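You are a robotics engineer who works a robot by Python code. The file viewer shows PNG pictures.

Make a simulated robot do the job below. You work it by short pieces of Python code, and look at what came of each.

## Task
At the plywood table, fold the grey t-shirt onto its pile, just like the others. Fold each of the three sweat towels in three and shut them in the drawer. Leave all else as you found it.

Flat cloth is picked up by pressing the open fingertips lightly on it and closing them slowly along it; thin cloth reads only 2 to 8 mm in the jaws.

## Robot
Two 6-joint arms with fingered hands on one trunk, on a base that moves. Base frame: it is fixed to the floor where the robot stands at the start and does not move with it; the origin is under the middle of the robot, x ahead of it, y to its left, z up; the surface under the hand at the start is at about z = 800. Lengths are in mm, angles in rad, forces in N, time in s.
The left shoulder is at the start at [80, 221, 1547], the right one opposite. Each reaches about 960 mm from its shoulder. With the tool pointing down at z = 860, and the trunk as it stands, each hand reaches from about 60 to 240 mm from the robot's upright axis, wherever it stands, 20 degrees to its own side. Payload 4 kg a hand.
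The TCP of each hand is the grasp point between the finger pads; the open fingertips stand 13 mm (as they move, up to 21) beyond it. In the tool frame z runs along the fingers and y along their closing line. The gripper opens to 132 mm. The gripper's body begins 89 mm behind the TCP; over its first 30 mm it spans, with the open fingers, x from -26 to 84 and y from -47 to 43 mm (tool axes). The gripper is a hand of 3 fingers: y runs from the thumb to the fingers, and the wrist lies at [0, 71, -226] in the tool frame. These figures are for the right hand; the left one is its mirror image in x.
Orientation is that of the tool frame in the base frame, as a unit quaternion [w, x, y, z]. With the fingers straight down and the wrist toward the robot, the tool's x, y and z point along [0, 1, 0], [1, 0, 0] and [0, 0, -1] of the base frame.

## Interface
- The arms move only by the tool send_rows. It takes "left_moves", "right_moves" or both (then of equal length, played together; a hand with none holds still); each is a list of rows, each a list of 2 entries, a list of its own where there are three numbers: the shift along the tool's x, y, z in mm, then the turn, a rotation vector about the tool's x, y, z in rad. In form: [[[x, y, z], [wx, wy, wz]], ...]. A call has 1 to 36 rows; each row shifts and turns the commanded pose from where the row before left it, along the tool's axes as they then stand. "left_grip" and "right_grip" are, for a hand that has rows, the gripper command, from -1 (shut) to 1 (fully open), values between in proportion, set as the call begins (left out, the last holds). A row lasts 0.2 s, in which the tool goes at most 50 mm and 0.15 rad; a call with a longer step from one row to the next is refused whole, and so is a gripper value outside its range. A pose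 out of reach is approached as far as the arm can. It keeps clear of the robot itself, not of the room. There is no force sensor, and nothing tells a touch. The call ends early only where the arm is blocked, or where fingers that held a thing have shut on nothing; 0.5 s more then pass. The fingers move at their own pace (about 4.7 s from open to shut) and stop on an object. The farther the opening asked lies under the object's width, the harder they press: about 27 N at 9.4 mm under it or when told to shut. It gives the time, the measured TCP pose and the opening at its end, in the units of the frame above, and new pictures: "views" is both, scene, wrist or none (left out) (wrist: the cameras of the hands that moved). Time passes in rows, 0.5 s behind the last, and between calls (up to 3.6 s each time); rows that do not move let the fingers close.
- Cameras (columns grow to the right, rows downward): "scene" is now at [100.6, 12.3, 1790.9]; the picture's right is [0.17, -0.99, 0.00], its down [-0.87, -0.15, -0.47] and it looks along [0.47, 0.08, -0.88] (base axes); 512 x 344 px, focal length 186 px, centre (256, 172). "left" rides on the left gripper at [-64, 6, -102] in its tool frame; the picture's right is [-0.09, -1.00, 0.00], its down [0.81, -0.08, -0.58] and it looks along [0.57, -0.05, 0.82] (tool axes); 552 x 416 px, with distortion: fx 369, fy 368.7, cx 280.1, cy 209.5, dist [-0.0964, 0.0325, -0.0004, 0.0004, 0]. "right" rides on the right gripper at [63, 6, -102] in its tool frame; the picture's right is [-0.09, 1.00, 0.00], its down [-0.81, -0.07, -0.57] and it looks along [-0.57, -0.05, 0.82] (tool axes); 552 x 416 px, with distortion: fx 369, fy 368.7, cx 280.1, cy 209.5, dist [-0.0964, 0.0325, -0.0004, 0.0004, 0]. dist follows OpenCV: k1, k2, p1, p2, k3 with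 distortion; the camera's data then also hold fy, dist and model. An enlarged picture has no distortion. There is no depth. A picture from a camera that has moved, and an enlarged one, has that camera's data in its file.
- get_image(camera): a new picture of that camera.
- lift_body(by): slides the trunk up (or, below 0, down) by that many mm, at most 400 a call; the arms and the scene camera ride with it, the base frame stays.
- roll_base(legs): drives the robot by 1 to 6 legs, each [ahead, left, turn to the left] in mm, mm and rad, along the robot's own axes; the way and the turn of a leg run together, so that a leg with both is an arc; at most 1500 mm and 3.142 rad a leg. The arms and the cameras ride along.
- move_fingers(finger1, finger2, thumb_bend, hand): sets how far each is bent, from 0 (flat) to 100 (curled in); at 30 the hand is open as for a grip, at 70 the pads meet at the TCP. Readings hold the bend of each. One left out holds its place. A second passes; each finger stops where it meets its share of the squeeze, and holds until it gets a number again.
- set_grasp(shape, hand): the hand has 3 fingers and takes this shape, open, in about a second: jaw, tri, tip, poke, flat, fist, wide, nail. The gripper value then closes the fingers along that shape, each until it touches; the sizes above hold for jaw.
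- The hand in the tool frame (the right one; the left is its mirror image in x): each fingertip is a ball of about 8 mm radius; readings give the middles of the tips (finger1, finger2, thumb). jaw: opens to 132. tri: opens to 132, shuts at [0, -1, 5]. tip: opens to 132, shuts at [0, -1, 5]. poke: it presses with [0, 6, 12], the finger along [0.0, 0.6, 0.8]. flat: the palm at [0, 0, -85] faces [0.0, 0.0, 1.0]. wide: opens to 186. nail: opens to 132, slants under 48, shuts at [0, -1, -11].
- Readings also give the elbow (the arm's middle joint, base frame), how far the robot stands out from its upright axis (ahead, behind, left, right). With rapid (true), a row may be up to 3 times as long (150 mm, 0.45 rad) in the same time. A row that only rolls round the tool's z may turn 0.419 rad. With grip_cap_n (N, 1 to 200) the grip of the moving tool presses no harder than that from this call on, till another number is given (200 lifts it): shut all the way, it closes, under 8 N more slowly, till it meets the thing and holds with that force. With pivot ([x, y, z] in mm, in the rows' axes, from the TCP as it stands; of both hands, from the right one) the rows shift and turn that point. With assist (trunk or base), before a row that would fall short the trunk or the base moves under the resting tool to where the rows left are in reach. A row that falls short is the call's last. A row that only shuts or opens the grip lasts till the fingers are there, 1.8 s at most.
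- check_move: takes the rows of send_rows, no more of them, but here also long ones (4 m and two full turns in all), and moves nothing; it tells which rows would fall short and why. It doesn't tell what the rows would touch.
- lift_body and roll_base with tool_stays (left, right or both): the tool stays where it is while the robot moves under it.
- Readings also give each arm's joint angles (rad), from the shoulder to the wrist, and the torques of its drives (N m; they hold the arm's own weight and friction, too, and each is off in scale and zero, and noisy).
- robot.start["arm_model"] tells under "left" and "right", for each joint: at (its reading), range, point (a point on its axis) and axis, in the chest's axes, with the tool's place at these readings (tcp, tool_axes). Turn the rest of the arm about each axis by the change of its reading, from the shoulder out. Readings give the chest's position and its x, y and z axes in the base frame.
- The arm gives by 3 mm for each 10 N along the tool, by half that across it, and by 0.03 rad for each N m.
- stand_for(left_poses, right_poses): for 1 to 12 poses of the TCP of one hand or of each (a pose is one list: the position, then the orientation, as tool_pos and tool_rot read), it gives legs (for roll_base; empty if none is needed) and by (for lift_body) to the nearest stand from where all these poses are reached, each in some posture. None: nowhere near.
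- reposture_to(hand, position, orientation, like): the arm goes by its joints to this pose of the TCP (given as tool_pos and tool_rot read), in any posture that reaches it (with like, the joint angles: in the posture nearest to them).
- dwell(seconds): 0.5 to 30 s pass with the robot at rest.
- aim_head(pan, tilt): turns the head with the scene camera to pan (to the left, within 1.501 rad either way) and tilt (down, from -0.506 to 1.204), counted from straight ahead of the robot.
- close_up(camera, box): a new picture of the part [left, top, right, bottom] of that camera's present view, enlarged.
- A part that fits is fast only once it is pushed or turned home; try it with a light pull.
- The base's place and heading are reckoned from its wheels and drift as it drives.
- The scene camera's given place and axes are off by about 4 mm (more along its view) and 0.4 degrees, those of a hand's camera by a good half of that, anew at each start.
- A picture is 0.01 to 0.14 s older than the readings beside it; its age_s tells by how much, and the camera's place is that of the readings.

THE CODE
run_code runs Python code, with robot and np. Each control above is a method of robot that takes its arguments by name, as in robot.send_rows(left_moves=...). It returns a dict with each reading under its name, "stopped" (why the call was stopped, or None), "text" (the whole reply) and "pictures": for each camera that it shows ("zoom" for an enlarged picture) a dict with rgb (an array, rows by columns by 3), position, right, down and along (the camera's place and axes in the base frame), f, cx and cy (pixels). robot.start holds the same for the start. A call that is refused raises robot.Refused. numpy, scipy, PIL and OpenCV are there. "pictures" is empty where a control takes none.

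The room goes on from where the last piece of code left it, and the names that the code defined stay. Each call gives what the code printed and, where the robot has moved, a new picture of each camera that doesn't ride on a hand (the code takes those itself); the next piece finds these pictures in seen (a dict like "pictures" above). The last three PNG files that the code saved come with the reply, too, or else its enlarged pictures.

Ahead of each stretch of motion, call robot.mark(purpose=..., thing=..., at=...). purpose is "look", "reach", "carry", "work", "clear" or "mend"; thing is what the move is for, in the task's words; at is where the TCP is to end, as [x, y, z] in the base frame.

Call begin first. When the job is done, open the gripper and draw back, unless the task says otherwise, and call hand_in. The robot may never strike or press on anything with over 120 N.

Request:
begin()

```text
The code runs in /workdir/runs/start0.
clock: 0.0
left_tool_pos: [570.5, 371.2, 897.4]
left_tool_rot: [0.0, 0.707, 0.707, -0.001]
left_grip_width: 131.9
left_shape: jaw
left_bend: [30.0, 30.0, 30.0]
left_fingertips: [[-11.9, 74.1, 4.8], [12.1, 73.7, 5.1], [-0.4, -75.4, 4.4]]
left_joint angles: [0.262, 0.721, 0.0, 0.459, -0.175, -1.855, -0.253]
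left_joint torques: [0.5, 18.14, 1.04, 6.68, 0.26, -0.3, -0.43]
left_elbow: [347.0, 292.0, 1291.0]
right_tool_pos: [550.7, -120.2, 898.8]
right_tool_rot: [0.001, 0.707, 0.707, -0.001]
right_grip_width: 131.9
right_shape: jaw
right_bend: [30.0, 30.0, 30.0]
right_fingertips: [[11.8, 74.0, 5.1], [-11.5, 73.4, 5.1], [0.4, -74.9, 3.8]]
right_joint angles: [-0.183, 0.534, 0.0, 0.798, 0.129, -2.016, 0.197]
right_joint torques: [0.13, 15.66, -0.64, 6.46, 0.1, -0.48, -0.23]
right_elbow: [300.0, -180.0, 1244.0]
trunk travel left (down, up): [-800.0, 40.0]
robot x, y, heading: [-5.7, -1.8, 0.0]
stands out: [700.0, 290.0, 420.0, 300.0]
chest position: [5.2, 1.1, 1547.3]
chest axes: [[1.0, 0.0, -0.0033], [0.0, 1.0, -0.0007], [0.0033, 0.0007, 1.0]]
head pan, tilt: [0.169, 1.073]
at 0 s; pictures: scene
```

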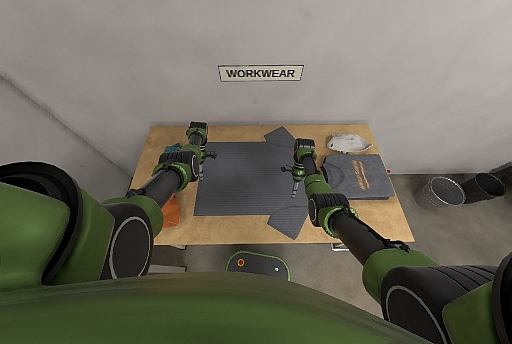

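```python
import numpy as np, cv2, json
from PIL import Image
print(robot.start.keys())
print(robot.start['text'])
print(robot.start['arm_model'])
def save(p,name):
    Image.fromarray(p['rgb']).save(name)
r=robot.close_up(camera='scene',box=[110,100,430,290])
print(r.keys(), r['text'])
z=r['pictures']['zoom']; print({k:v for k,v in z.items() if k!='rgb'}, z['rgb'].shape)
save(z,'a.png')
for c in ['left','right']:
    r=robot.get_image(camera=c)
    save(r['pictures'][c],c+'.png')
    print({k:v for k,v in r['pictures'][c].items() if k!='rgb'})
```

```text
dict_keys(['stopped', 'text', 'clock', 'left_tool_pos', 'left_tool_rot', 'left_grip_width', 'left_shape', 'left_bend', 'left_fingertips', 'left_joint angles', 'left_joint torques', 'left_elbow', 'right_tool_pos', 'right_tool_rot', 'right_grip_width', 'right_shape', 'right_bend', 'right_fingertips', 'right_joint angles', 'right_joint torques', 'right_elbow', 'trunk travel left (down, up)', 'robot x, y, heading', 'stands out', 'chest position', 'chest axes', 'head pan, tilt', 'pictures', 'arm_model'])
clock: 0.0
left_tool_pos: [570.5, 371.2, 897.4]
left_tool_rot: [0.0, 0.707, 0.707, -0.001]
left_grip_width: 131.9
left_shape: jaw
left_bend: [30.0, 30.0, 30.0]
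left_fingertips: [[-11.9, 74.1, 4.8], [12.1, 73.7, 5.1], [-0.4, -75.4, 4.4]]
left_joint angles: [0.262, 0.721, 0.0, 0.459, -0.175, -1.855, -0.253]
left_joint torques: [0.5, 18.14, 1.04, 6.68, 0.26, -0.3, -0.43]
left_elbow: [347.0, 292.0, 1291.0]
right_tool_pos: [550.7, -120.2, 898.8]
right_tool_rot: [0.001, 0.707, 0.707, -0.001]
right_grip_width: 131.9
right_shape: jaw
right_bend: [30.0, 30.0, 30.0]
right_fingertips: [[11.8, 74.0, 5.1], [-11.5, 73.4, 5.1], [0.4, -74.9, 3.8]]
right_joint angles: [-0.183, 0.534, 0.0, 0.798, 0.129, -2.016, 0.197]
right_joint torques: [0.13, 15.66, -0.64, 6.46, 0.1, -0.48, -0.23]
right_elbow: [300.0, -180.0, 1244.0]
trunk travel left (down, up): [-800.0, 40.0]
robot x, y, heading: [-5.7, -1.8, 0.0]
stands out: [700.0, 290.0, 420.0, 300.0]
chest position: [5.2, 1.1, 1547.3]
chest axes: [[1.0, 0.0, -0.0033], [0.0, 1.0, -0.0007], [0.0033, 0.0007, 1.0]]
head pan, tilt: [0.169, 1.073]
{'left': {'at': [0.26232, 0.721, 0.0, 0.45867, -0.17436, -1.85581, -0.2529], 'range': [[-1.8675, 1.8675], [-1.15192, 2.16421], [0.0, 0.0], [0.03491, 2.56563], [-2.86234, 2.86234], [-2.00713, 2.00713], [-3.00197, 3.00197]], 'point': [[74.5, 219.7, 104.2], [74.8, 219.7, 0.5], [146.8, 239.1, -83.7], [342.3, 291.5, -255.1], [426.3, 314.0, -331.6], [634.2, 369.8, -419.6], [589.5, 369.9, -473.4]], 'axis': [[-0.0033, -0.0007, 1.0], [0.2593, -0.9658, 0.0002], [0.0, 0.0, 0.0], [0.2593, -0.9658, 0.0002], [-0.8942, -0.24, 0.378], [0.192, -0.9682, -0.1605], [0.6396, -0.0006, 0.7687]], 'slides': [False, False, False, False, False, False, False], 'tcp': [564.5, 370.0, -645.5], 'tool_axes': [[0.0004, 1.0, 0.0004], [1.0, -0.0004, 0.0041], [0.0041, 0.0004, -1.0]]}, 'right': {'at': [-0.18396, 0.53442, 0.0, 0.79831, 0.1295, -2.01655, 0.19792], 'range': [[-1.8675, 1.8675], [-1.15192, 2.16421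], [0.0, 0.0], [0.03491, 2.56563], [-2.86234, 2.86234], [-2.00713, 2.00713], [-3.00197, 3.00197]], 'point': [[74.5, -222.0, 103.8], [74.8, -221.9, 0.2], [131.5, -211.4, -96.4], [295.7, -180.8, -302.4], [391.7, -162.9, -364.7], [614.0, -121.5, -418.8], [569.4, -121.5, -472.7]], 'axis': [[0.0033, 0.0007, -1.0], [0.183, -0.9831, -0.0001], [0.0, 0.0, 0.0], [0.183, -0.9831, -0.0001], [0.9562, 0.178, -0.2326], [0.1519, -0.9804, -0.1258], [-0.6382, -0.0001, -0.7699]], 'slides': [False, False, False, False, False, False, False], 'tcp': [544.7, -121.5, -644.9], 'tool_axes': [[-0.0005, 1.0, 0.0003], [1.0, 0.0005, 0.006], [0.006, 0.0003, -1.0]]}}
dict_keys(['stopped', 'text', '1.60 times; it has an f, cx and cy of its own', 'pictures']) 1.60 times; it has an f, cx and cy of its own
{'position': array([ 100.6,   12.3, 1790.9]), 'right': array([ 1.679e-01, -9.858e-01,  1.000e-04]), 'down': array([-0.8677, -0.1479, -0.4745]), 'along': array([ 0.4678,  0.0796, -0.8803]), 'f': 298.4, 'cx': 233.6, 'cy': 135.2, 'age_s': 0.023} (344, 512, 3)
{'position': array([ 576.9,  308.1, 1000.4]), 'right': array([-0.9957, -0.092 ,  0.003 ]), 'down': array([-0.0736,  0.8155,  0.574 ]), 'along': array([-0.0552,  0.5714, -0.8189]), 'f': 369.0, 'cx': 280.1, 'cy': 209.5, 'fy': 368.7, 'dist': array([-0.0964,  0.0325, -0.0004,  0.0004,  0.    ]), 'model': 'radial', 'age_s': 0.025}
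{'position': array([ 556.3,  -57.1, 1001.4]), 'right': array([ 9.957e-01, -9.260e-02, -6.000e-04]), 'down': array([-0.0752, -0.8135,  0.5767]), 'along': array([-0.0539, -0.5742, -0.817 ]), 'f': 369.0, 'cx': 280.1, 'cy': 209.5, 'fy': 368.7, 'dist': array([-0.0964,  0.0325, -0.0004,  0.0004,  0.    ]), 'model': 'radial', 'age_s': 0.027}
at 0 s; pictures: a.png, left.png, right.png
```

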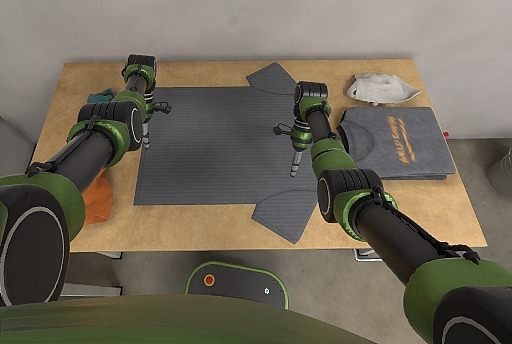

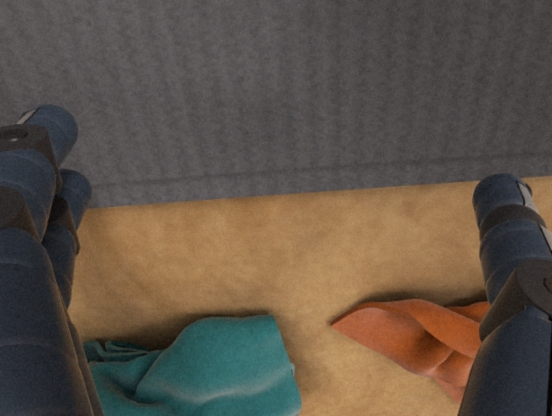

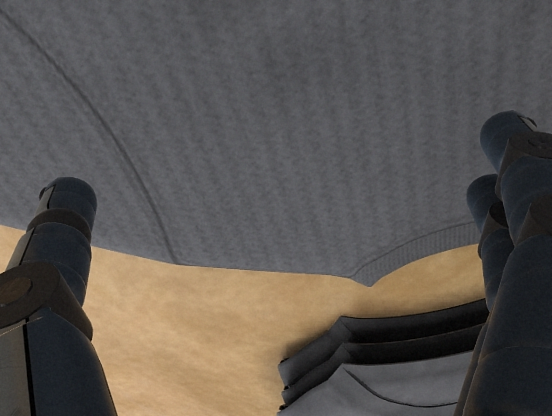

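```python
def zoom(box,name,cam='scene',up=2):
    r=robot.close_up(camera=cam,box=box)
    z=r['pictures']['zoom']
    im=Image.fromarray(z['rgb'])
    if up!=1: im=im.resize((im.width*up,im.height*up),Image.LANCZOS)
    im.save(name)
    return z
z1=zoom([305,120,415,220],'a.png')
z2=zoom([120,115,240,255],'b.png')
z3=zoom([120,210,400,310],'c.png')
for z in (z1,z2,z3): print(z['rgb'].shape,z['f'])
```

```text
(344, 512, 3) 641.6
(344, 512, 3) 458.3
(344, 512, 3) 341.0
at 0 s; pictures: a.png, b.png, c.png
```

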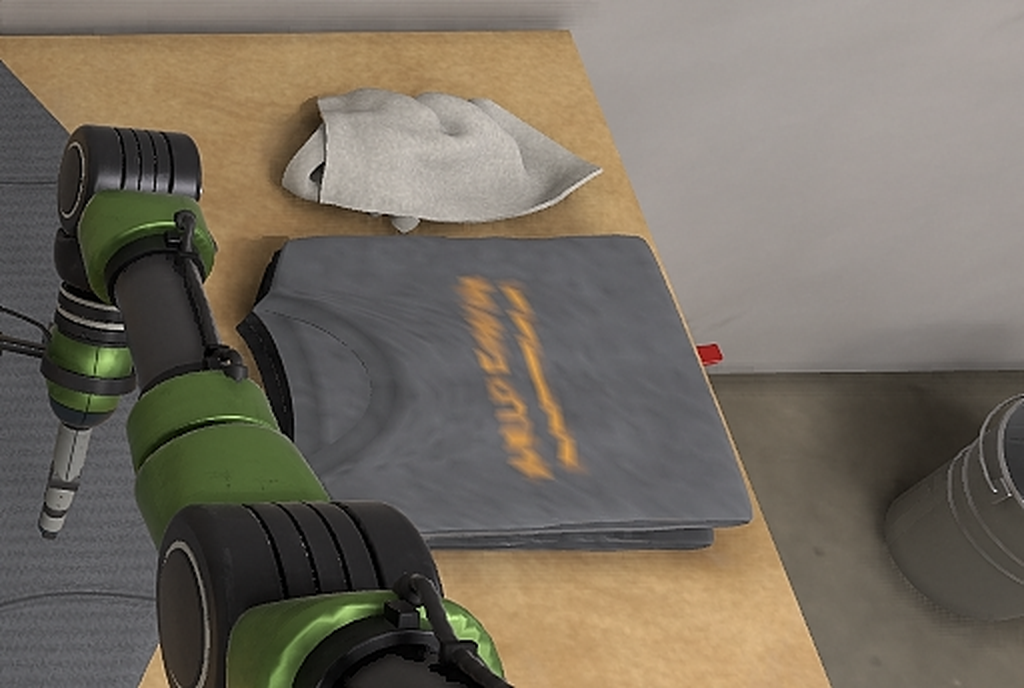

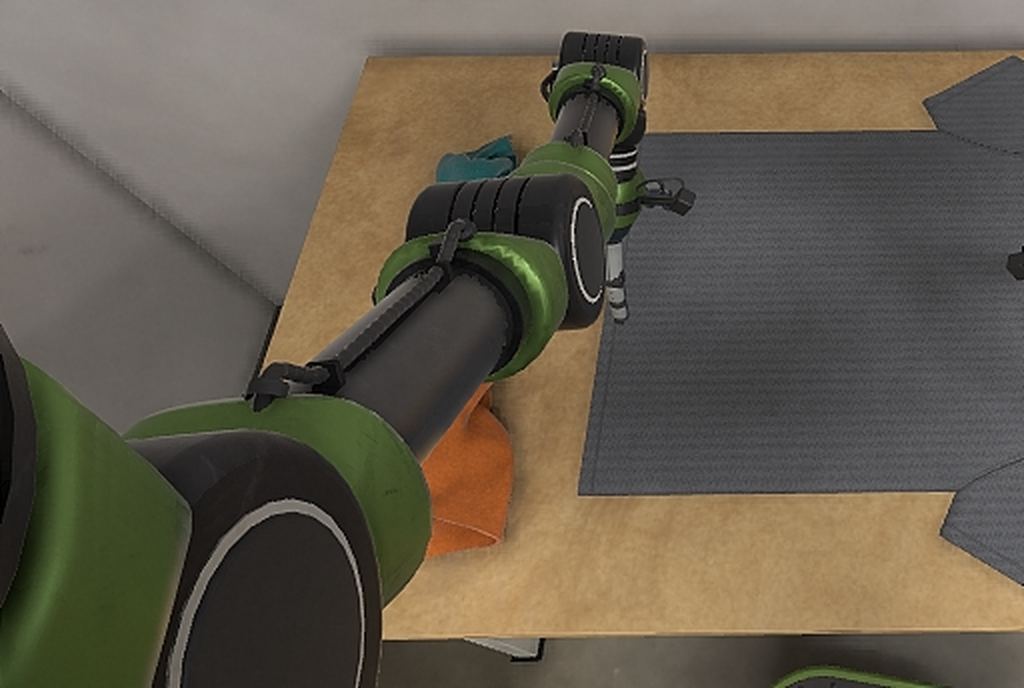

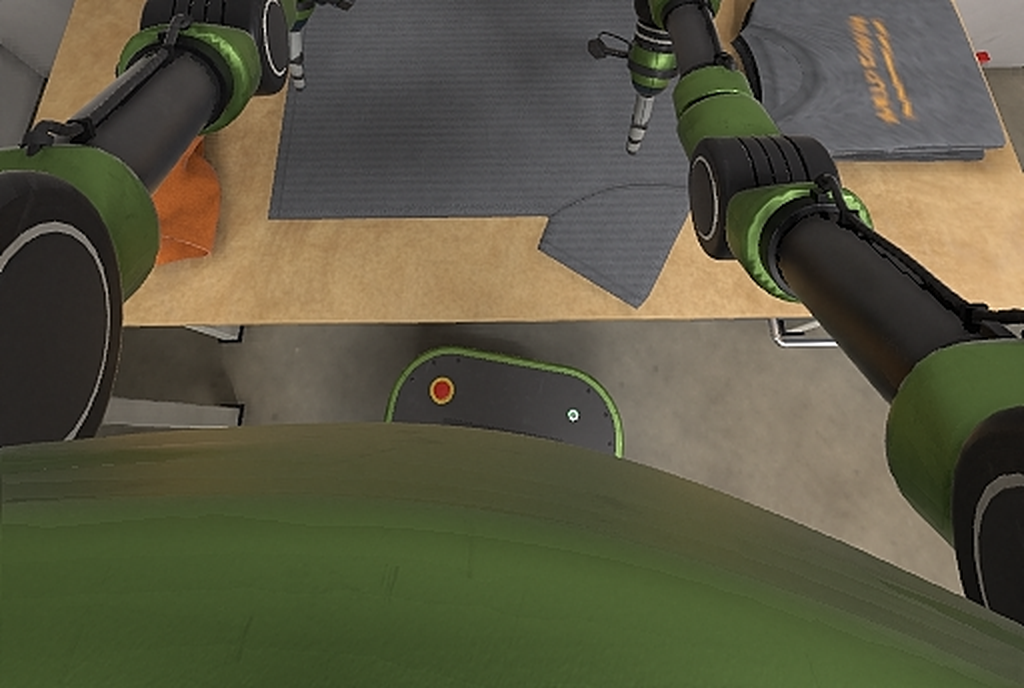

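```python
from scipy.spatial.transform import Rotation as Rot
def ray(p,u,v):
    if 'dist' in p and p.get('dist') is not None and np.any(p['dist']):
        K=np.array([[p['f'],0,p['cx']],[0,p.get('fy',p['f']),p['cy']],[0,0,1]])
        x,y=cv2.undistortPoints(np.array([[[u,v]]],float),K,np.array(p['dist']))[0,0]
    else:
        x=(u-p['cx'])/p['f']; y=(v-p['cy'])/p['f']
    d=np.array(p['along'])+x*np.array(p['right'])+y*np.array(p['down'])
    return d/np.linalg.norm(d)
def bp(p,u,v,z=800):
    d=ray(p,u,v); o=np.array(p['position'])
    return o+d*(z-o[2])/d[2]
def proj(p,X):
    X=np.asarray(X,float)-np.array(p['position'])
    zz=X@np.array(p['along']); x=X@np.array(p['right'])/zz; y=X@np.array(p['down'])/zz
    if 'dist' in p and p.get('dist') is not None and np.any(p['dist']):
        k1,k2,p1,p2,k3=p['dist']; r2=x*x+y*y; s=1+k1*r2+k2*r2*r2
        x,y=x*s+2*p1*x*y+p2*(r2+2*x*x), y*s+p1*(r2+2*y*y)+2*p2*x*y
    u=p['cx']+p['f']*x; v=p['cy']+p.get('fy',p['f'])*y
    u=np.where(zz>1,u,-1e4); v=np.where(zz>1,v,-1e4)
    return np.stack([u,v],-1)
def tri(obs):
    A=np.zeros((3,3));b=np.zeros(3)
    for p,u,v in obs:
        d=ray(p,u,v);M=np.eye(3)-np.outer(d,d);A+=M;b+=M@np.array(p['position'])
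    X=np.linalg.solve(A,b)
    return X,[np.round(proj(p,X)-[u,v],1) for p,u,v in obs]
z0=robot.close_up(camera='scene',box=[110,100,430,290])['pictures']['zoom']
for n,(u,v) in dict(tFL=(64,62),tFR=(414,59),tNR=(487,246),tN=(120,250),hemN=(134,205),hemF=(160,87)).items():
    print(n,bp(z0,u,v).round())
print('---')
for n,(u,v) in dict(tFL=(367,57),hemN=(579,495),armpN=(954,491),slN1=(940,534),armpF=(937,130),slF1=(922,104),slF2=(1014,56),sideF=(645,133),tN1=(385,639),tN2=(1020,632)).items():
    print(n,bp(z2,u/2,v/2).round())
for n,(u,v) in dict(hemN=(268,219),armpN=(549,216),slN1=(538,247),slN2=(640,308),tN1=(125,326),tN2=(800,318)).items():
    print(n,bp(z3,u/2,v/2).round())
```

```text
tFL [860. 889. 800.]
tFR [1133. -612.  800.]
tNR [ 371. -750.  800.]
tN [166. 383. 800.]
hemN [309. 386. 800.]
hemF [799. 440. 800.]
---
tFL [857. 884. 800.]
hemN [309. 387. 800.]
armpN [382. -16. 800.]
slN1 [333.  -7. 800.]
armpF [865.  72. 800.]
slF1 [906.  99. 800.]
slF2 [1013.  -17.  800.]
sideF [795. 458. 800.]
tN1 [135. 533. 800.]
tN2 [ 249. -101.  800.]
hemN [308. 389. 800.]
armpN [382. -17. 800.]
slN1 [334.  -7. 800.]
slN2 [ 276. -157.  800.]
tN1 [134. 533. 800.]
tN2 [ 299. -375.  800.]
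at 0 s; pictures: 008_zoom.png
```

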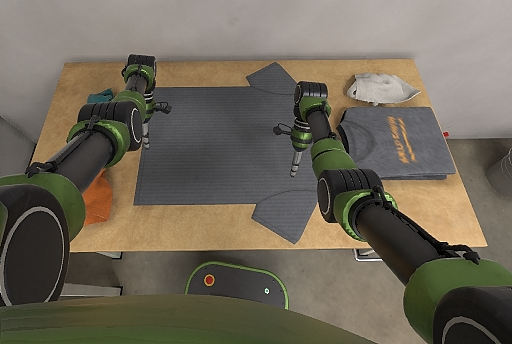

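```python
TH=0.181
U=np.array([np.cos(TH),np.sin(TH),0]);V=np.array([-np.sin(TH),np.cos(TH),0]);Z=np.array([0,0,1.])
def T(u,v,z=800): return u*U+v*V+z*Z
def toT(X): X=np.asarray(X,float); return np.array([X@U,X@V,X[2]])
def ortho(ps,ur,vr,z=800,s=1.0,name=None,grid=100):
    if isinstance(ps,dict): ps=[ps]
    us=np.arange(ur[1],ur[0],-1/s); vs=np.arange(vr[1],vr[0],-1/s)
    VV,UU=np.meshgrid(vs,us)
    X=UU[...,None]*U+VV[...,None]*V+z*Z
    out=np.zeros(UU.shape+(3,),np.uint8)
    for p in ps:
        uv=proj(p,X).astype(np.float32)
        im=cv2.remap(p['rgb'],uv[...,0],uv[...,1],cv2.INTER_CUBIC)
        h,w=p['rgb'].shape[:2]
        m=(uv[...,0]>=0)&(uv[...,0]<w-1)&(uv[...,1]>=0)&(uv[...,1]<h-1)
        if p.get('dist') is not None and np.any(p.get('dist')):
            D=X-np.array(p['position']); m&=(D@np.array(p['along']))/np.linalg.norm(D,axis=-1)>0.65
        out[m]=im[m]
    if grid:
        ov=out.copy()
        for u in np.arange(np.ceil(ur[0]/grid)*grid,ur[1],grid):
            y=int(round((ur[1]-u)*s)); cv2.line(ov,(0,y),(out.shape[1],y),(255,255,0),1)
        for v in np.arange(np.ceil(vr[0]/grid)*grid,vr[1],grid):
            x=int(round((vr[1]-v)*s)); cv2.line(ov,(x,0),(x,out.shape[0]),(255,255,0),1)
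        out=cv2.addWeighted(out,0.8,ov,0.2,0)
        for u in np.arange(np.ceil(ur[0]/grid)*grid,ur[1],grid):
            y=int(round((ur[1]-u)*s)); cv2.putText(out,str(int(u)),(2,y-2),0,0.4,(255,255,0),1)
        for v in np.arange(np.ceil(vr[0]/grid)*grid,vr[1],grid):
            x=int(round((vr[1]-v)*s)); cv2.putText(out,str(int(v)),(x+2,12),0,0.4,(255,255,0),1)
    if name: Image.fromarray(out).save(name)
    return out
def tiles(boxes):
    return [robot.close_up(camera='scene',box=b)['pictures']['zoom'] for b in boxes]
def gridtiles(x0,y0,x1,y1,w=96,h=64):
    bs=[]
    for y in np.arange(y0,y1,h-4):
        for x in np.arange(x0,x1,w-4):
            xx=min(x,512-w); yy=min(y,344-h)
            bs.append([int(xx),int(yy),int(xx+w),int(yy+h)])
    return tiles(bs)
S0=gridtiles(125,115,415,255)
print(len(S0))
ortho(S0,(150,1100),(-850,750),s=0.9,name='a.png')
L0=robot.get_image(camera='left')['pictures']['left'];R0=robot.get_image(camera='right')['pictures']['right']
ortho(S0+[L0,R0],(150,1100),(-850,750),s=0.9,name='b.png');
```

```text
12
at 0 s; pictures: a.png, b.png
```

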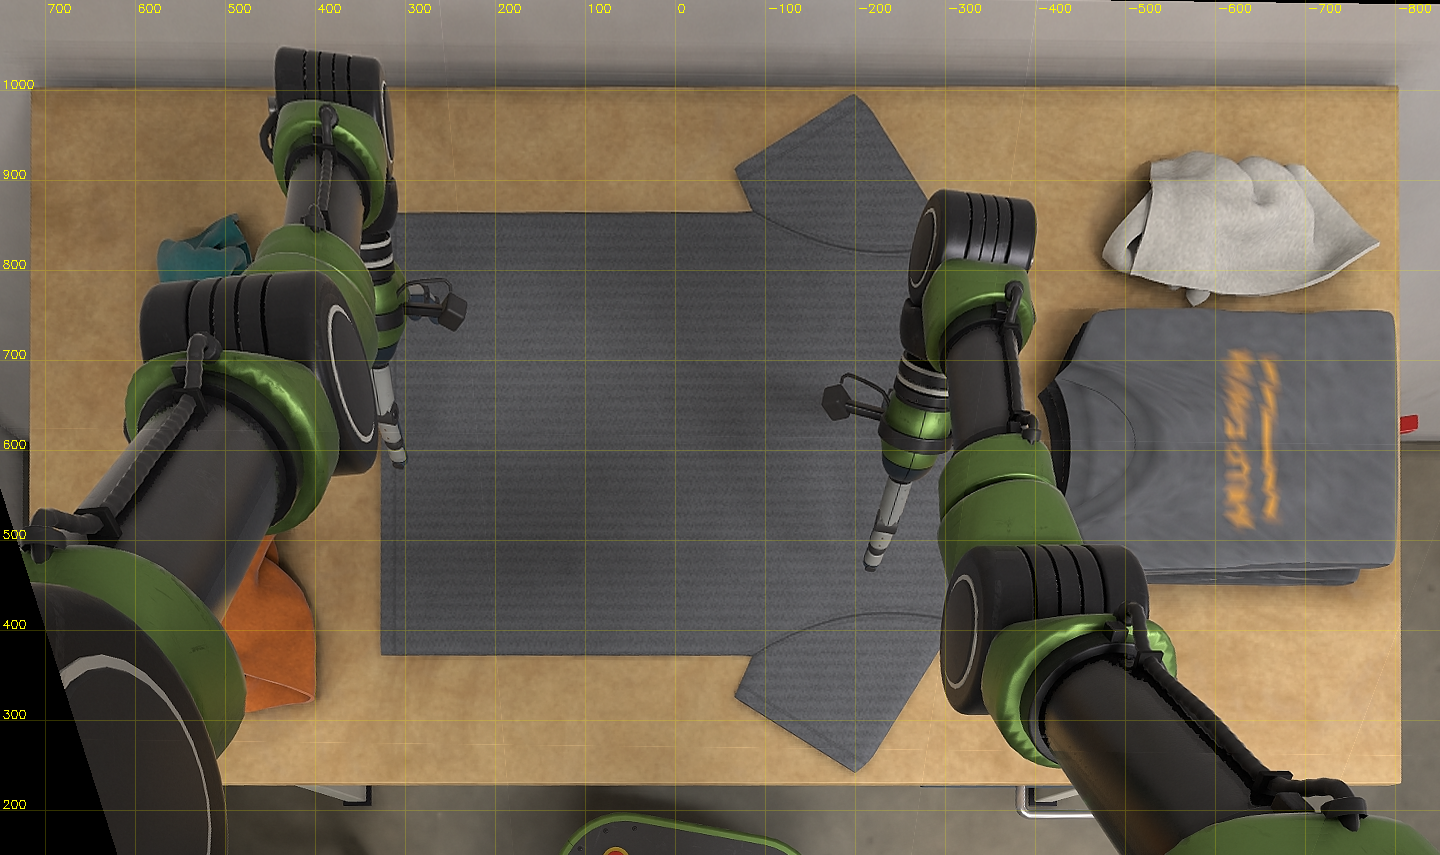

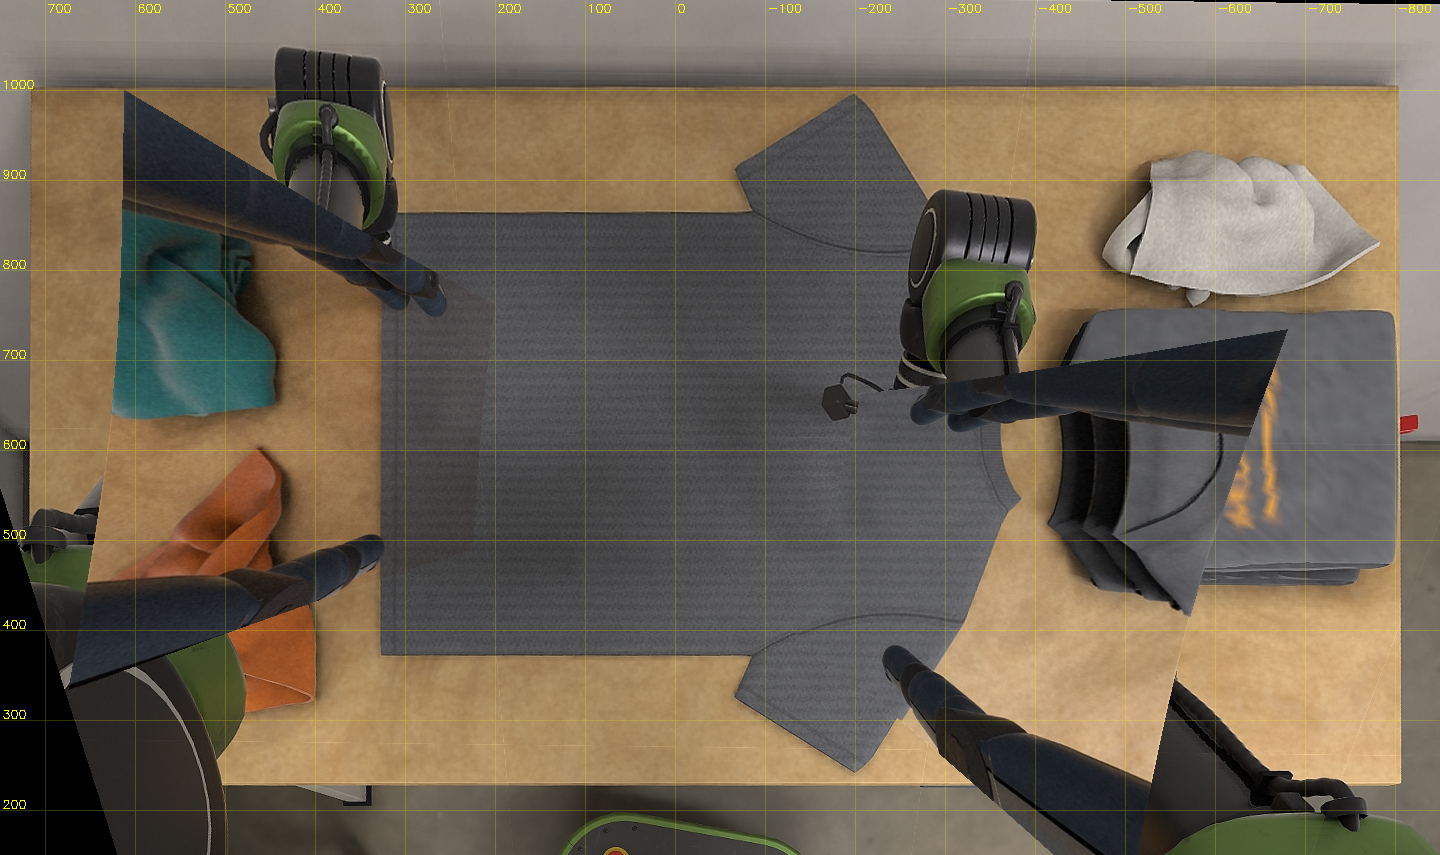

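```python
AM=robot.start['arm_model']
IDX=[0,1,3,4,5,6]
def rotv(v): return Rot.from_rotvec(v).as_matrix()
def _rod(a,t):
    K=np.array([[0,-a[2],a[1]],[a[2],0,-a[0]],[-a[1],a[0],0]]);return np.eye(3)+np.sin(t)*K+(1-np.cos(t))*K@K
KM={}
for h in AM:
    m=AM[h]
    ax=np.array(m['axis'])[IDX];ax/=np.linalg.norm(ax,axis=1)[:,None]
    R0_=np.array(m['tool_axes']).T; uu,_,vv=np.linalg.svd(R0_)
    KM[h]=dict(at=np.array(m['at'])[IDX],rng=np.array(m['range'])[IDX],pt=np.array(m['point'])[IDX],ax=ax,tcp=np.array(m['tcp']),R=uu@vv)
def fk(h,q,full=False):
    k=KM[h];R=np.eye(3);t=np.zeros(3);P=[];A=[]
    for i in range(6):
        P.append(R@k['pt'][i]+t);A.append(R@k['ax'][i])
        Ri=_rod(k['ax'][i],q[i]-k['at'][i]);ti=k['pt'][i]-Ri@k['pt'][i]
        t=R@ti+t;R=R@Ri
    p=R@k['tcp']+t;Rt=R@k['R']
    return (p,Rt,np.array(P),np.array(A)) if full else (p,Rt)
def ik(h,p,R,q0,lim=True,it=60):
    q=np.array(q0,float);k=KM[h]
    for _ in range(it):
        pc,Rc,P,A=fk(h,q,True)
        e=np.r_[(p-pc)/300,Rot.from_matrix(R@Rc.T).as_rotvec()]
        if np.linalg.norm(e)<3e-4:break
        J=np.vstack([np.cross(A,pc-P).T/300,A.T])
        dq=J.T@np.linalg.solve(J@J.T+1e-3*np.eye(6),e)
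        n=np.abs(dq).max()
        if n>0.4:dq*=0.4/n
        q+=dq
        if lim:q=np.clip(q,k['rng'][:,0],k['rng'][:,1])
    return q,np.linalg.norm(e)
def margin(h,q):
    r=KM[h]['rng'];return np.minimum(q-r[:,0],r[:,1]-q)
# tool orientation in table axes: yaw = direction of tool y (0: +u, pi/2: +v); lean = fingers point toward (du,dv) by these angles
def ori(yaw,pu=0,pv=0):
    y=np.cos(yaw)*U+np.sin(yaw)*V;z=-Z;x=np.cross(y,z)
    R=np.stack([x,y,z],1)
    return rotv(-V*pu+U*pv)@R
def chest(bu,bv,cz,head=TH):
    return T(bu,bv,cz),rotv(Z*head)
def ikw(h,p,R,ch,q0,**kw):
    c,Rc=ch;return ik(h,Rc.T@(p-c),Rc.T@R,q0,**kw)
rng=np.random.default_rng(0)
def allik(h,p,R,ch,n=14):
    sol=[]
    for _ in range(n):
        q0=np.array([rng.uniform(-.5,.5),0.7,0.9,rng.uniform(-2.8,2.8),rng.uniform(-2,2),rng.uniform(-3,3)])
        q,e=ikw(h,p,R,ch,q0)
        if e<2e-3 and not any(np.abs(q-s).max()<0.05 for s in sol):sol.append(q)
    return sol
np.set_printoptions(precision=2,suppress=True,linewidth=160)
for h in KM:
    p,R,P,A=fk(h,KM[h]['at'],True);print(np.linalg.norm(P[2]-P[1]),np.linalg.norm(P[4]-P[2]))
print(ori(0,0.3)[:,2],ori(0,0,0.3)[:,2])
for cz in (1400,1250):
  ch=chest(60,0,cz)
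  for h,u,v in [('left',385,315),('left',590,315),('left',850,315),('right',265,-195),('right',700,-195),('right',950,-195)]:
    print(cz,h,u,v)
    for yaw in (0,45,90,135,180,-135,-90,-45):
        s=allik(h,T(u,v,815),ori(np.radians(yaw)),ch,8)
        if s:print('    ',yaw,*s)
```

```text
376.88572538635634 344.08828808897294
376.89889891056987 344.06444163848147
[ 0.29  0.05 -0.96] [-0.05  0.29 -0.96]
1400 left 385 315
     135 [ 0.63 -0.36  2.05  0.69 -1.57  1.77] [ 0.63 -0.36  2.05 -2.45  1.57 -1.37]
     180 [ 0.49 -0.49  2.13 -2.78  1.04 -0.57] [ 0.49 -0.49  2.14  0.36 -1.04  2.57]
     -135 [ 0.22 -0.48  2.13  2.74  1.07  0.65] [ 0.22 -0.48  2.13 -0.4  -1.07 -2.49]
     -90 [ 0.1  -0.35  2.05  2.45  1.6   1.41] [ 0.1  -0.35  2.05 -0.69 -1.61 -1.73]
1400 left 590 315
     90 [ 0.35  0.28  1.37 -2.46  1.86 -1.79] [ 0.35  0.28  1.37  0.68 -1.86  1.35]
     135 [ 0.34  0.13  1.57  0.63 -1.4   2.  ] [ 0.34  0.13  1.57 -2.51  1.4  -1.14]
     180 [ 0.24  0.03  1.68  0.18 -1.04  2.86]
     -135 [0.11 0.07 1.65 2.69 1.17 0.73] [ 0.11  0.07  1.65 -0.45 -1.17 -2.41]
     -90 [ 0.05  0.2   1.48 -0.7  -1.62 -1.68]
1400 left 850 315
1400 right 265 -195
     90 [-0.65 -0.6   2.2  -0.6  -1.99 -1.06] [-0.65 -0.6   2.2   2.55  1.99  2.08]
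     135 [-0.77 -0.75  2.26  2.44  1.51  1.6 ] [-0.77 -0.75  2.26 -0.7  -1.51 -1.54]
     180 [-0.43 -0.89  2.29  2.76  0.79  0.61] [-0.43 -0.89  2.29 -0.38 -0.79 -2.53]
     -135 [ 0.29 -0.83  2.28  0.66 -1.16  1.89] [ 0.29 -0.83  2.28 -2.48  1.16 -1.25]
     -90 [ 0.33 -0.68  2.23  0.67 -1.77  1.31]
1400 right 700 -195
     45 [-0.12  0.84  0.43 -0.42 -1.83 -0.65] [-0.12  0.84  0.43  2.72  1.83  2.49]
     90 [-0.17  0.57  0.91  2.45  1.62  1.75] [-0.17  0.57  0.92 -0.69 -1.62 -1.39]
     135 [-0.15  0.39  1.21  2.55  1.2   1.04] [-0.15  0.39  1.21 -0.59 -1.2  -2.11]
     -135 [ 0.05  0.37  1.24 -2.6   1.16 -0.94] [ 0.05  0.37  1.24  0.54 -1.16  2.2 ]
     -90 [ 0.08  0.55  0.96 -2.45  1.57 -1.67] [ 0.08  0.55  0.96  0.69 -1.57  1.47]
     -45 [ 0.04  0.8   0.51 -2.67  1.83 -2.39] [ 0.04  0.79  0.51  0.47 -1.83  0.75]
1400 right 950 -195
1250 left 385 315
     135 [ 0.63 -0.25  2.42  0.74 -1.93  2.09] [ 0.63 -0.25  2.42 -2.4   1.93 -1.05]
     180 [ 0.49 -0.39  2.52 -2.83  1.5  -0.41] [ 0.49 -0.39  2.52  0.31 -1.5   2.73]
     -135 [ 0.22 -0.38  2.52 -0.35 -1.53 -2.68] [ 0.22 -0.38  2.52  2.79  1.53  0.47]
     -90 [ 0.1  -0.24  2.41 -0.77 -1.97 -2.05] [ 0.1  -0.24  2.41  2.38  1.97  1.09]
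1250 left 590 315
     135 [ 0.34  0.22  1.9  -2.51  1.74 -0.9 ] [ 0.34  0.22  1.9   0.63 -1.74  2.25]
     180 [ 0.24  0.14  2.01  0.16 -1.47  2.94]
     -135 [ 0.11  0.16  1.98 -0.41 -1.56 -2.59] [0.11 0.16 1.98 2.73 1.56 0.55]
     -90 [ 0.05  0.28  1.82 -0.76 -1.94 -1.97] [0.05 0.28 1.81 2.39 1.93 1.18]
1250 left 850 315
     135 [ 0.22  1.02  0.52 -2.52  1.19 -1.13] [ 0.22  1.02  0.52  0.62 -1.19  2.01]
     180 [ 0.15  0.85  0.85  0.11 -1.01  2.97]
     -135 [0.07 0.93 0.71 2.65 1.12 0.82] [ 0.07  0.92  0.71 -0.49 -1.12 -2.33]
1250 right 265 -195
1250 right 700 -195
     90 [-0.17  0.58  1.33 -0.75 -1.94 -1.68] [-0.17  0.58  1.33  2.39  1.94  1.47]
     135 [-0.15  0.44  1.57 -0.54 -1.55 -2.33] [-0.15  0.44  1.57  2.6   1.55  0.81]
     -135 [ 0.05  0.43  1.59  0.49 -1.51  2.41] [ 0.05  0.43  1.59 -2.65  1.51 -0.73]
     -90 [ 0.08  0.56  1.37  0.74 -1.9   1.75] [ 0.08  0.57  1.37 -2.4   1.9  -1.39]
1250 right 950 -195
at 0 s; pictures: none, as the robot has not moved
```

```python
from scipy.interpolate import CubicSpline, PchipInterpolator
from scipy.spatial.transform import Slerp, RotationSpline
last=dict(robot.start)
def q2R(q): return Rot.from_quat([q[1],q[2],q[3],q[0]]).as_matrix()
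def R2q(R):
    x,y,z,w=Rot.from_matrix(R).as_quat();return [float(w),float(x),float(y),float(z)]
def meas(h,r=None):
    r=r or last;return np.array(r[h+'_tool_pos'],float),q2R(r[h+'_tool_rot'])
def joints(h): return np.array(last[h+'_joint angles'])[IDX]
def curchest():
    A=np.array(last['chest axes']).T;u_,_,v_=np.linalg.svd(A);return np.array(last['chest position']),u_@v_
cmd={h:meas(h) for h in ('left','right')}
def sync(hs=('left','right')):
    for h in hs: cmd[h]=meas(h)
def unori(R):
    z=R[:,2];a=np.cross(-Z,z);s=np.linalg.norm(a);ang=np.arctan2(s,-z[2]);w=a/s*ang if s>1e-9 else np.zeros(3)
    y=rotv(-w)@R[:,1];return np.arctan2(y@V,y@U),-w@V,w@U
def state(h,near=None):
    p,R=cmd[h];y,pu,pv=unori(R);y=np.degrees(y)
    ref=YAW[h] if near is None else near
    y+=360*np.round((ref-y)/360)
    return np.r_[toT(p),y,np.degrees(pu),np.degrees(pv)]
YAW={'left':0,'right':0}
def pose(s): return T(*s[:3]),ori(*np.radians(s[3:6]))
def full(s): return np.r_[s,np.zeros(6-len(s))]
def curve(keys,ts=None,n=None,step=35,astep=7.5,ease=True):
    """smooth path through key states; returns fine function of t in 0..1 and the number of rows needed"""
    K=np.array([full(k) for k in keys],float)
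    if ts is None:
        d=np.maximum(np.linalg.norm(np.diff(K[:,:3],axis=0),axis=1)/step,np.linalg.norm(np.diff(K[:,3:],axis=0),axis=1)/astep)+1e-3
        ts=np.r_[0,np.cumsum(d)]
    ts=np.array(ts,float);ts/=ts[-1]
    return PchipInterpolator(ts,K,axis=0)
def easef(t,a=0.15):
    t=np.asarray(t,float);v=1/(1-a)
    return np.where(t<a,v*t*t/(2*a),np.where(t>1-a,1-v*(1-t)**2/(2*a),v*(t-a/2)))
def sample(f,n,a=0.15): 
    t=np.arange(1,n+1)/n
    return f(easef(t,a) if a else t)
def torows(h,states):
    p,R=cmd[h];rows=[]
    for s in states:
        p2,R2=pose(full(s)) if not isinstance(s,tuple) else s
        rows.append([[float(x) for x in R.T@(p2-p)],[float(x) for x in Rot.from_matrix(R.T@R2).as_rotvec()]]);p,R=p2,R2
    return rows,(p,R)
def rowmax(rows): return max(np.linalg.norm(r[0]) for r in rows),max(np.linalg.norm(r[1]) for r in rows)
def simpath(h,states,ch=None,q0=None,verbose=False):
    ch=ch or curchest();q=joints(h) if q0 is None else q0
    mm=np.full(6,9.);emax=0;ez=1e9;dq=0
    for s in states:
        p,R=pose(full(s));q2,e=ikw(h,p,R,ch,q);dq=max(dq,np.abs(q2-q).max());q=q2
        mm=np.minimum(mm,margin(h,q));emax=max(emax,e)
        P=fk(h,q,True)[2];el=toT(ch[0]+ch[1]@P[2])
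        if el[0]>150: ez=min(ez,el[2])
        if verbose:print(np.round(full(s)),q,round(e,4),el.round())
    return dict(q=q,margin=mm,err=round(emax,4),elbow=round(ez),dq=round(dq,2))
def bestq(h,s,ch):
    sol=[x for x in allik(h,*pose(full(s)),ch,10) if x[4]<0]
    return sol[0] if sol else None
near={'left':[[400,300,815,140],[483,300,880,140],[580,300,830,140,-15]],'right':[[285,-192,815,-160],[483,-192,990,-160],[700,-192,830,-160,-15]]}
far={'left':[[835,300,815,160],[753,300,880,160],[660,300,830,160,10]],'right':[[915,-205,815,-160],[753,-205,950,-160],[590,-205,830,-160,10]]}
for nm,P_ in (('near',near),('far',far)):
  for bu in (0,50,95):
    for cz in (1420,1340,1260,1200):
        ch=chest(bu,40,cz);o=[]
        for h in P_:
            q=bestq(h,P_[h][0],ch)
            if q is None:o.append('none');continue
            r=simpath(h,sample(curve(P_[h]),10),ch,q);o.append(f"{r['err']} m{r['margin'].min():.2f} j{r['margin'].argmin()} el{r['elbow']}")
        print(nm,bu,cz,o)
```

```text
near 0 1420 ['0.0001 m0.57 j4 el1053', '0.0002 m0.22 j5 el1055']
near 0 1340 ['0.0001 m0.38 j4 el978', '0.0003 m0.05 j2 el976']
near 0 1260 ['0.0 m0.17 j4 el895', 'none']
near 0 1200 ['0.0 m0.01 j4 el836', 'none']
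near 50 1420 ['0.0001 m0.49 j2 el1045', '0.0003 m0.12 j2 el1046']
near 50 1340 ['0.0 m0.30 j2 el965', '0.0889 m0.00 j2 el968']
near 50 1260 ['0.0 m0.13 j2 el885', 'none']
near 50 1200 ['0.0546 m0.00 j4 el828', 'none']
near 95 1420 ['0.0001 m0.40 j2 el1044', '0.0002 m0.03 j2 el1043']
near 95 1340 ['0.0 m0.20 j2 el964', '0.2544 m0.00 j2 el964']
near 95 1260 ['0.0 m0.03 j2 el884', 'none']
near 95 1200 ['none', 'none']
far 0 1420 ['none', 'none']
far 0 1340 ['none', 'none']
far 0 1260 ['none', 'none']
far 0 1200 ['0.0003 m0.25 j5 el872', 'none']
far 50 1420 ['none', 'none']
far 50 1340 ['0.0003 m0.32 j5 el976', 'none']
far 50 1260 ['0.0001 m0.26 j5 el903', 'none']
far 50 1200 ['0.0001 m0.22 j5 el853', 'none']
far 95 1420 ['0.0002 m0.38 j5 el1047', 'none']
far 95 1340 ['0.0001 m0.31 j5 el968', 'none']
far 95 1260 ['0.0 m0.25 j5 el892', '0.0003 m0.17 j5 el884']
far 95 1200 ['0.0 m0.21 j5 el840', '0.0003 m0.13 j5 el827']
at 0 s; pictures: none, as the robot has not moved
```

```python
def upd(r):
    global last
    last={**last,**{k:v for k,v in r.items() if k!='pictures'}}
    return r
def show(r=None):
    for h in ('left','right'):
        p,R=meas(h);s=np.r_[toT(p),np.degrees(unori(R))]
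        print(h,'T',s.round(1),'err',(toT(p)-toT(cmd[h][0])).round(1),'w',last[h+'_grip_width'],'q',joints(h))
    b=last['robot x, y, heading'];print('base',toT([b[0],b[1],0])[:2].round(),round(b[2]-TH,3),'cz',last['chest position'][2],'t',last['clock'],'stopped',last['stopped'])
def legto(u,v,hd=None):
    hd=TH if hd is None else hd
    x,y,th=last['robot x, y, heading'];d=T(u,v,0)[:2]-[x,y]
    d=np.array([[np.cos(th),np.sin(th)],[-np.sin(th),np.cos(th)]])@d;w=hd-th
    if abs(w)>1e-4:
        M=np.array([[np.sin(w),-(1-np.cos(w))],[1-np.cos(w),np.sin(w)]])/w;d=np.linalg.solve(M,d)
    return [float(d[0]),float(d[1]),float(w)]
def mark(p,thing,s): robot.mark(purpose=p,thing=thing,at=[float(x) for x in T(*s[:3])])
mark('reach','grey t-shirt',[400,300,897])
r=upd(robot.roll_base(legs=[legto(25,40)]));sync();show()
def jpath(h,q1,n,ch=None,q0=None):
    ch=ch or curchest();q0=joints(h) if q0 is None else q0;out=[]
    for t in easef(np.arange(1,n+1)/n):
        p,R=fk(h,q0+(q1-q0)*t);out.append((ch[0]+ch[1]@p,ch[1]@R))
    return out
for h,s in (('left',[400,300,1010,140]),('right',[290,-192,1010,-160])):
    q1=bestq(h,s,curchest());print(h,q1)
    for p,R in jpath(h,q1,10): print(toT(p).round(),np.degrees(unori(R)).round())
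```

```text
left T [600.7 408.7 898.2  -0.1  -0.2   0. ] err [0. 0. 0.] w 131.9 q [ 0.26  0.72  0.45 -0.17 -1.85 -0.25]
right T [579.8 -82.3 899.2  -0.1  -0.2   0. ] err [0. 0. 0.] w 131.9 q [-0.18  0.54  0.8   0.13 -2.02  0.2 ]
base [30. 37.] -0.008 cz 1547.3 t 2.0 stopped None
left [ 0.35 -0.34  2.18  0.6  -1.46  2.15]
[601. 412. 894.] [5. 3. 3.]
[604. 422. 883.] [19.  8.  9.]
[595. 429. 880.] [36. 11. 16.]
[576. 431. 884.] [53. 10. 21.]
[548. 424. 894.] [72.  8. 24.]
[514. 409. 909.] [89.  5. 23.]
[478. 385. 931.] [107.   2.  19.]
[442. 352. 960.] [122.  -0.  12.]
[411. 315. 995.] [136.  -0.   3.]
[ 400.  300. 1010.] [140.   0.  -0.]
right [ 0.29 -0.74  2.39  0.44 -1.1   2.42]
[575. -97. 892.] [-5.  3. -2.]
[ 562. -135.  873.] [-21.   7.  -8.]
[ 535. -172.  863.] [-39.   9. -15.]
[ 498. -202.  863.] [-59.   8. -20.]
[ 453. -223.  872.] [-79.   5. -23.]
[ 406. -232.  889.] [-99.   1. -22.]
[ 361. -229.  914.] [-119.   -2.  -18.]
[ 323. -217.  950.] [-138.   -3.  -11.]
[ 297. -199.  992.] [-154.   -1.   -3.]
[ 290. -192. 1010.] [-160.   -0.   -0.]
at 2 s; pictures: scene
```

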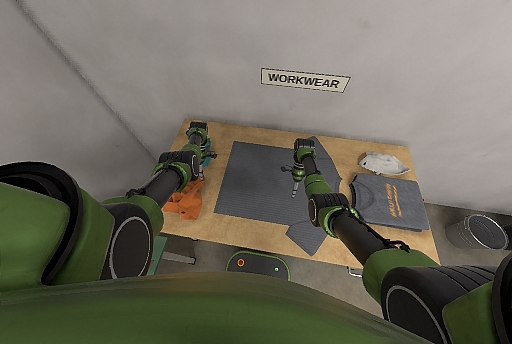

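```python
S1=gridtiles(150,115,445,300)
ortho(S1,(150,1100),(-850,750),s=0.9,name='a.png')
L1=robot.get_image(camera='left')['pictures']['left'];R1=robot.get_image(camera='right')['pictures']['right']
zp=zoom([335,150,440,240],'b.png')
Image.fromarray(np.hstack([L1['rgb'],R1['rgb']])).save('c.png')
```

```text
at 2 s; pictures: a.png, b.png, c.png
```

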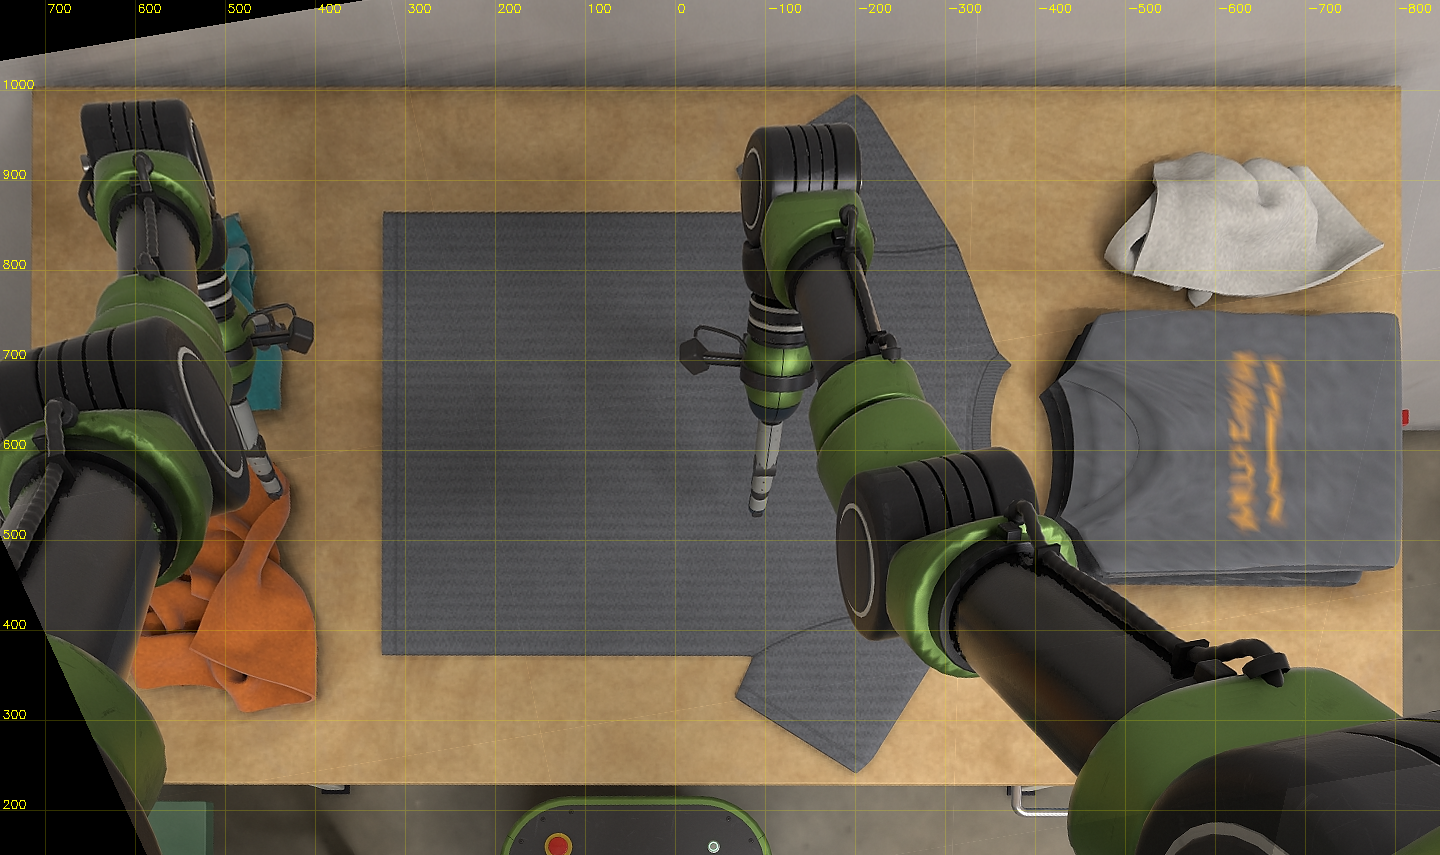

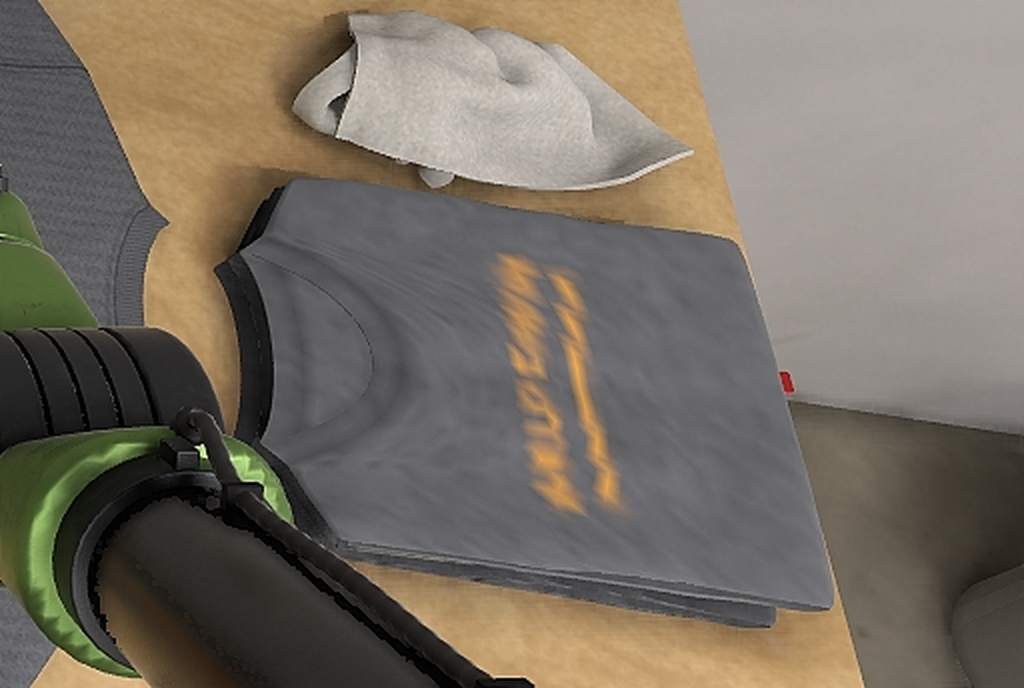

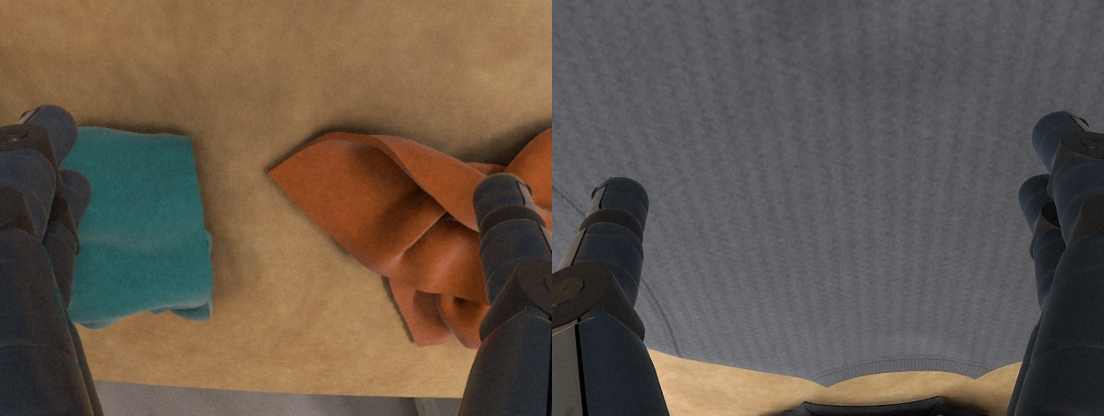

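```python
for nm,obs in dict(collar=[(R0,370,286),(R1,276,387)],seam=[(R0,176,263),(R1,127,357)],collarF=[(R1,976-552,378),(zp,168/2,222/2)],
   ptop=[(R0,343,365),(zp,259/2,443/2)],pshoulder=[(R0,279,411),(zp,337/2,540/2)],orangetip=[(L0,331,324),(L1,268,171)],tealc=[(L0,273,315),(L1,191,136)]).items():
    X,e=tri(obs);print(nm,toT(X).round(1),e)
for zt in (845,855):
  print(zt,[toT(bp(zp,u/2,v/2,zt)).round() for u,v in [(290,181),(737,240),(831,600),(337,540),(240,252),(259,443)]])
print([toT(bp(zp,u/2,v/2,805)).round() for u,v in [(775,625),(345,558),(216,267)]])
```

```text
collar [ 546.7 -378.3  804.9] [array([0.1, 0. ]), array([-0.1, -0.1])]
seam [ 411.  -316.2  803.9] [array([-1.4,  0.2]), array([ 1.1, -0.1])]
collarF [ 692.3 -369.4  809.1] [array([-2.2, -0.8]), array([ 0.3, -1.4])]
ptop [ 511.2 -407.9  846.3] [array([-4.8, -2.7]), array([ 1.6, -2.5])]
pshoulder [ 449.6 -450.3  853. ] [array([-4.2, -3. ]), array([ 2.1, -2.5])]
orangetip [603.3 453.3 807.5] [array([-0.7,  0.1]), array([ 1., -0.])]
tealc [648.6 433.2 810.5] [array([ 0.3, -0.1]), array([-0.5,  0.1])]
845 [array([ 719., -446.,  845.]), array([ 723., -764.,  845.]), array([ 461., -763.,  845.]), array([ 448., -452.,  845.]), array([ 653., -404.,  845.]), array([ 508., -406.,  845.])]
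855 [array([ 713., -440.,  855.]), array([ 717., -756.,  855.]), array([ 458., -754.,  855.]), array([ 445., -446.,  855.]), array([ 648., -399.,  855.]), array([ 504., -401.,  855.])]
[array([ 452., -756.,  805.]), array([ 450., -477.,  805.]), array([ 659., -405.,  805.])]
at 2 s; pictures: none, as the robot has not moved
```

```python
def gw(w): return float(np.clip(-1+2*w/132,-1,1))
def send(left=None,right=None,lg=None,rg=None,views=None,dry=False,check=True,**kw):
    st={'left':left,'right':right};args={};ends={}
    n=max(len(s) for s in st.values() if s is not None)
    ok=True
    for h,s in st.items():
        if s is None:continue
        s=list(s);s=s+[s[-1]]*(n-len(s))
        rows,ends[h]=torows(h,s);args[h+'_moves']=rows
        m=rowmax(rows);sp=simpath(h,s)
        if dry or sp['err']>0.01: print(h,n,'rows max',np.round(m,3),sp)
        if sp['err']>0.01 and check: ok=False
        ends[h]=(ends[h],full(s[-1])[3])
    if dry or check:
        c=robot.check_move(**args)
        if dry or 'short' in c['text']: print(c['text'])
    if dry: return
    if not ok: raise RuntimeError('model says out of reach')
    if lg is not None: args['left_grip']=gw(lg) if lg>0 else -1.0
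    if rg is not None: args['right_grip']=gw(rg) if rg>0 else -1.0
    if views: args['views']=views
    r=upd(robot.send_rows(**args,**kw))
    for h in ends: cmd[h],YAW[h]=ends[h]
    if r['stopped']: print('STOPPED',r['text'])
    show();return r
def path(h,keys,n=None,ts=None,step=35,astep=7,a=0.15):
    K=[state(h)]+[full(k) for k in keys];f=curve(K,ts,step=step,astep=astep)
    if n is None:
        for n in range(2,60):
            m=rowmax(torows(h,sample(f,n,a))[0])
            if m[0]<=step and m[1]<=np.radians(astep):break
    return sample(f,n,a)
Lp=path('left',[[585,420,925,45,10,12],[505,380,965,95,4,12],[405,295,1005,140,0,0]],n=26)
Rp=path('right',[[535,-160,925,-45,9,-12],[420,-210,960,-100,2,-12],[290,-192,1005,-160,0,0]],n=26)
send(Lp,Rp,dry=True)
```

```text
left 26 rows max [20.57  0.12] {'q': array([ 0.33, -0.33,  2.16,  0.59, -1.44,  2.16]), 'margin': array([1.5 , 0.82, 0.33, 2.27, 0.07, 0.84]), 'err': np.float64(0.0002), 'elbow': 1175, 'dq': np.float64(0.13)}
right 26 rows max [19.17  0.13] {'q': array([ 0.29, -0.74,  2.38,  0.44, -1.09,  2.41]), 'margin': array([1.58, 0.41, 0.19, 2.36, 0.  , 0.59]), 'err': np.float64(0.02), 'elbow': 1174, 'dq': np.float64(0.12)}
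right hand would fall short: row 3, 21, 22, 23, 24, 25 (row 3: joint 5 at its end (1 is at the shoulder); short by 11.0 mm and 0.087 rad; no clear posture reaches the last pose from here; it does with the base -100.0 mm ahead and 0.0 to the left; it does with the tool turned by [-0.07, -0.262, 0.0] rad about the base axes; with assist the robot looks for a place from which the rows are in reach)
left fingertips at the last pose, as now bent (base frame): [[285.0, 410.0, 1001.0], [273.0, 389.0, 1001.0], [408.0, 326.0, 1002.0]]
right fingertips at the last pose, as now bent (base frame): [[261.0, -184.0, 1000.0], [249.0, -163.0, 1000.0], [384.0, -98.0, 1001.0]]
at 2 s; pictures: scene
```

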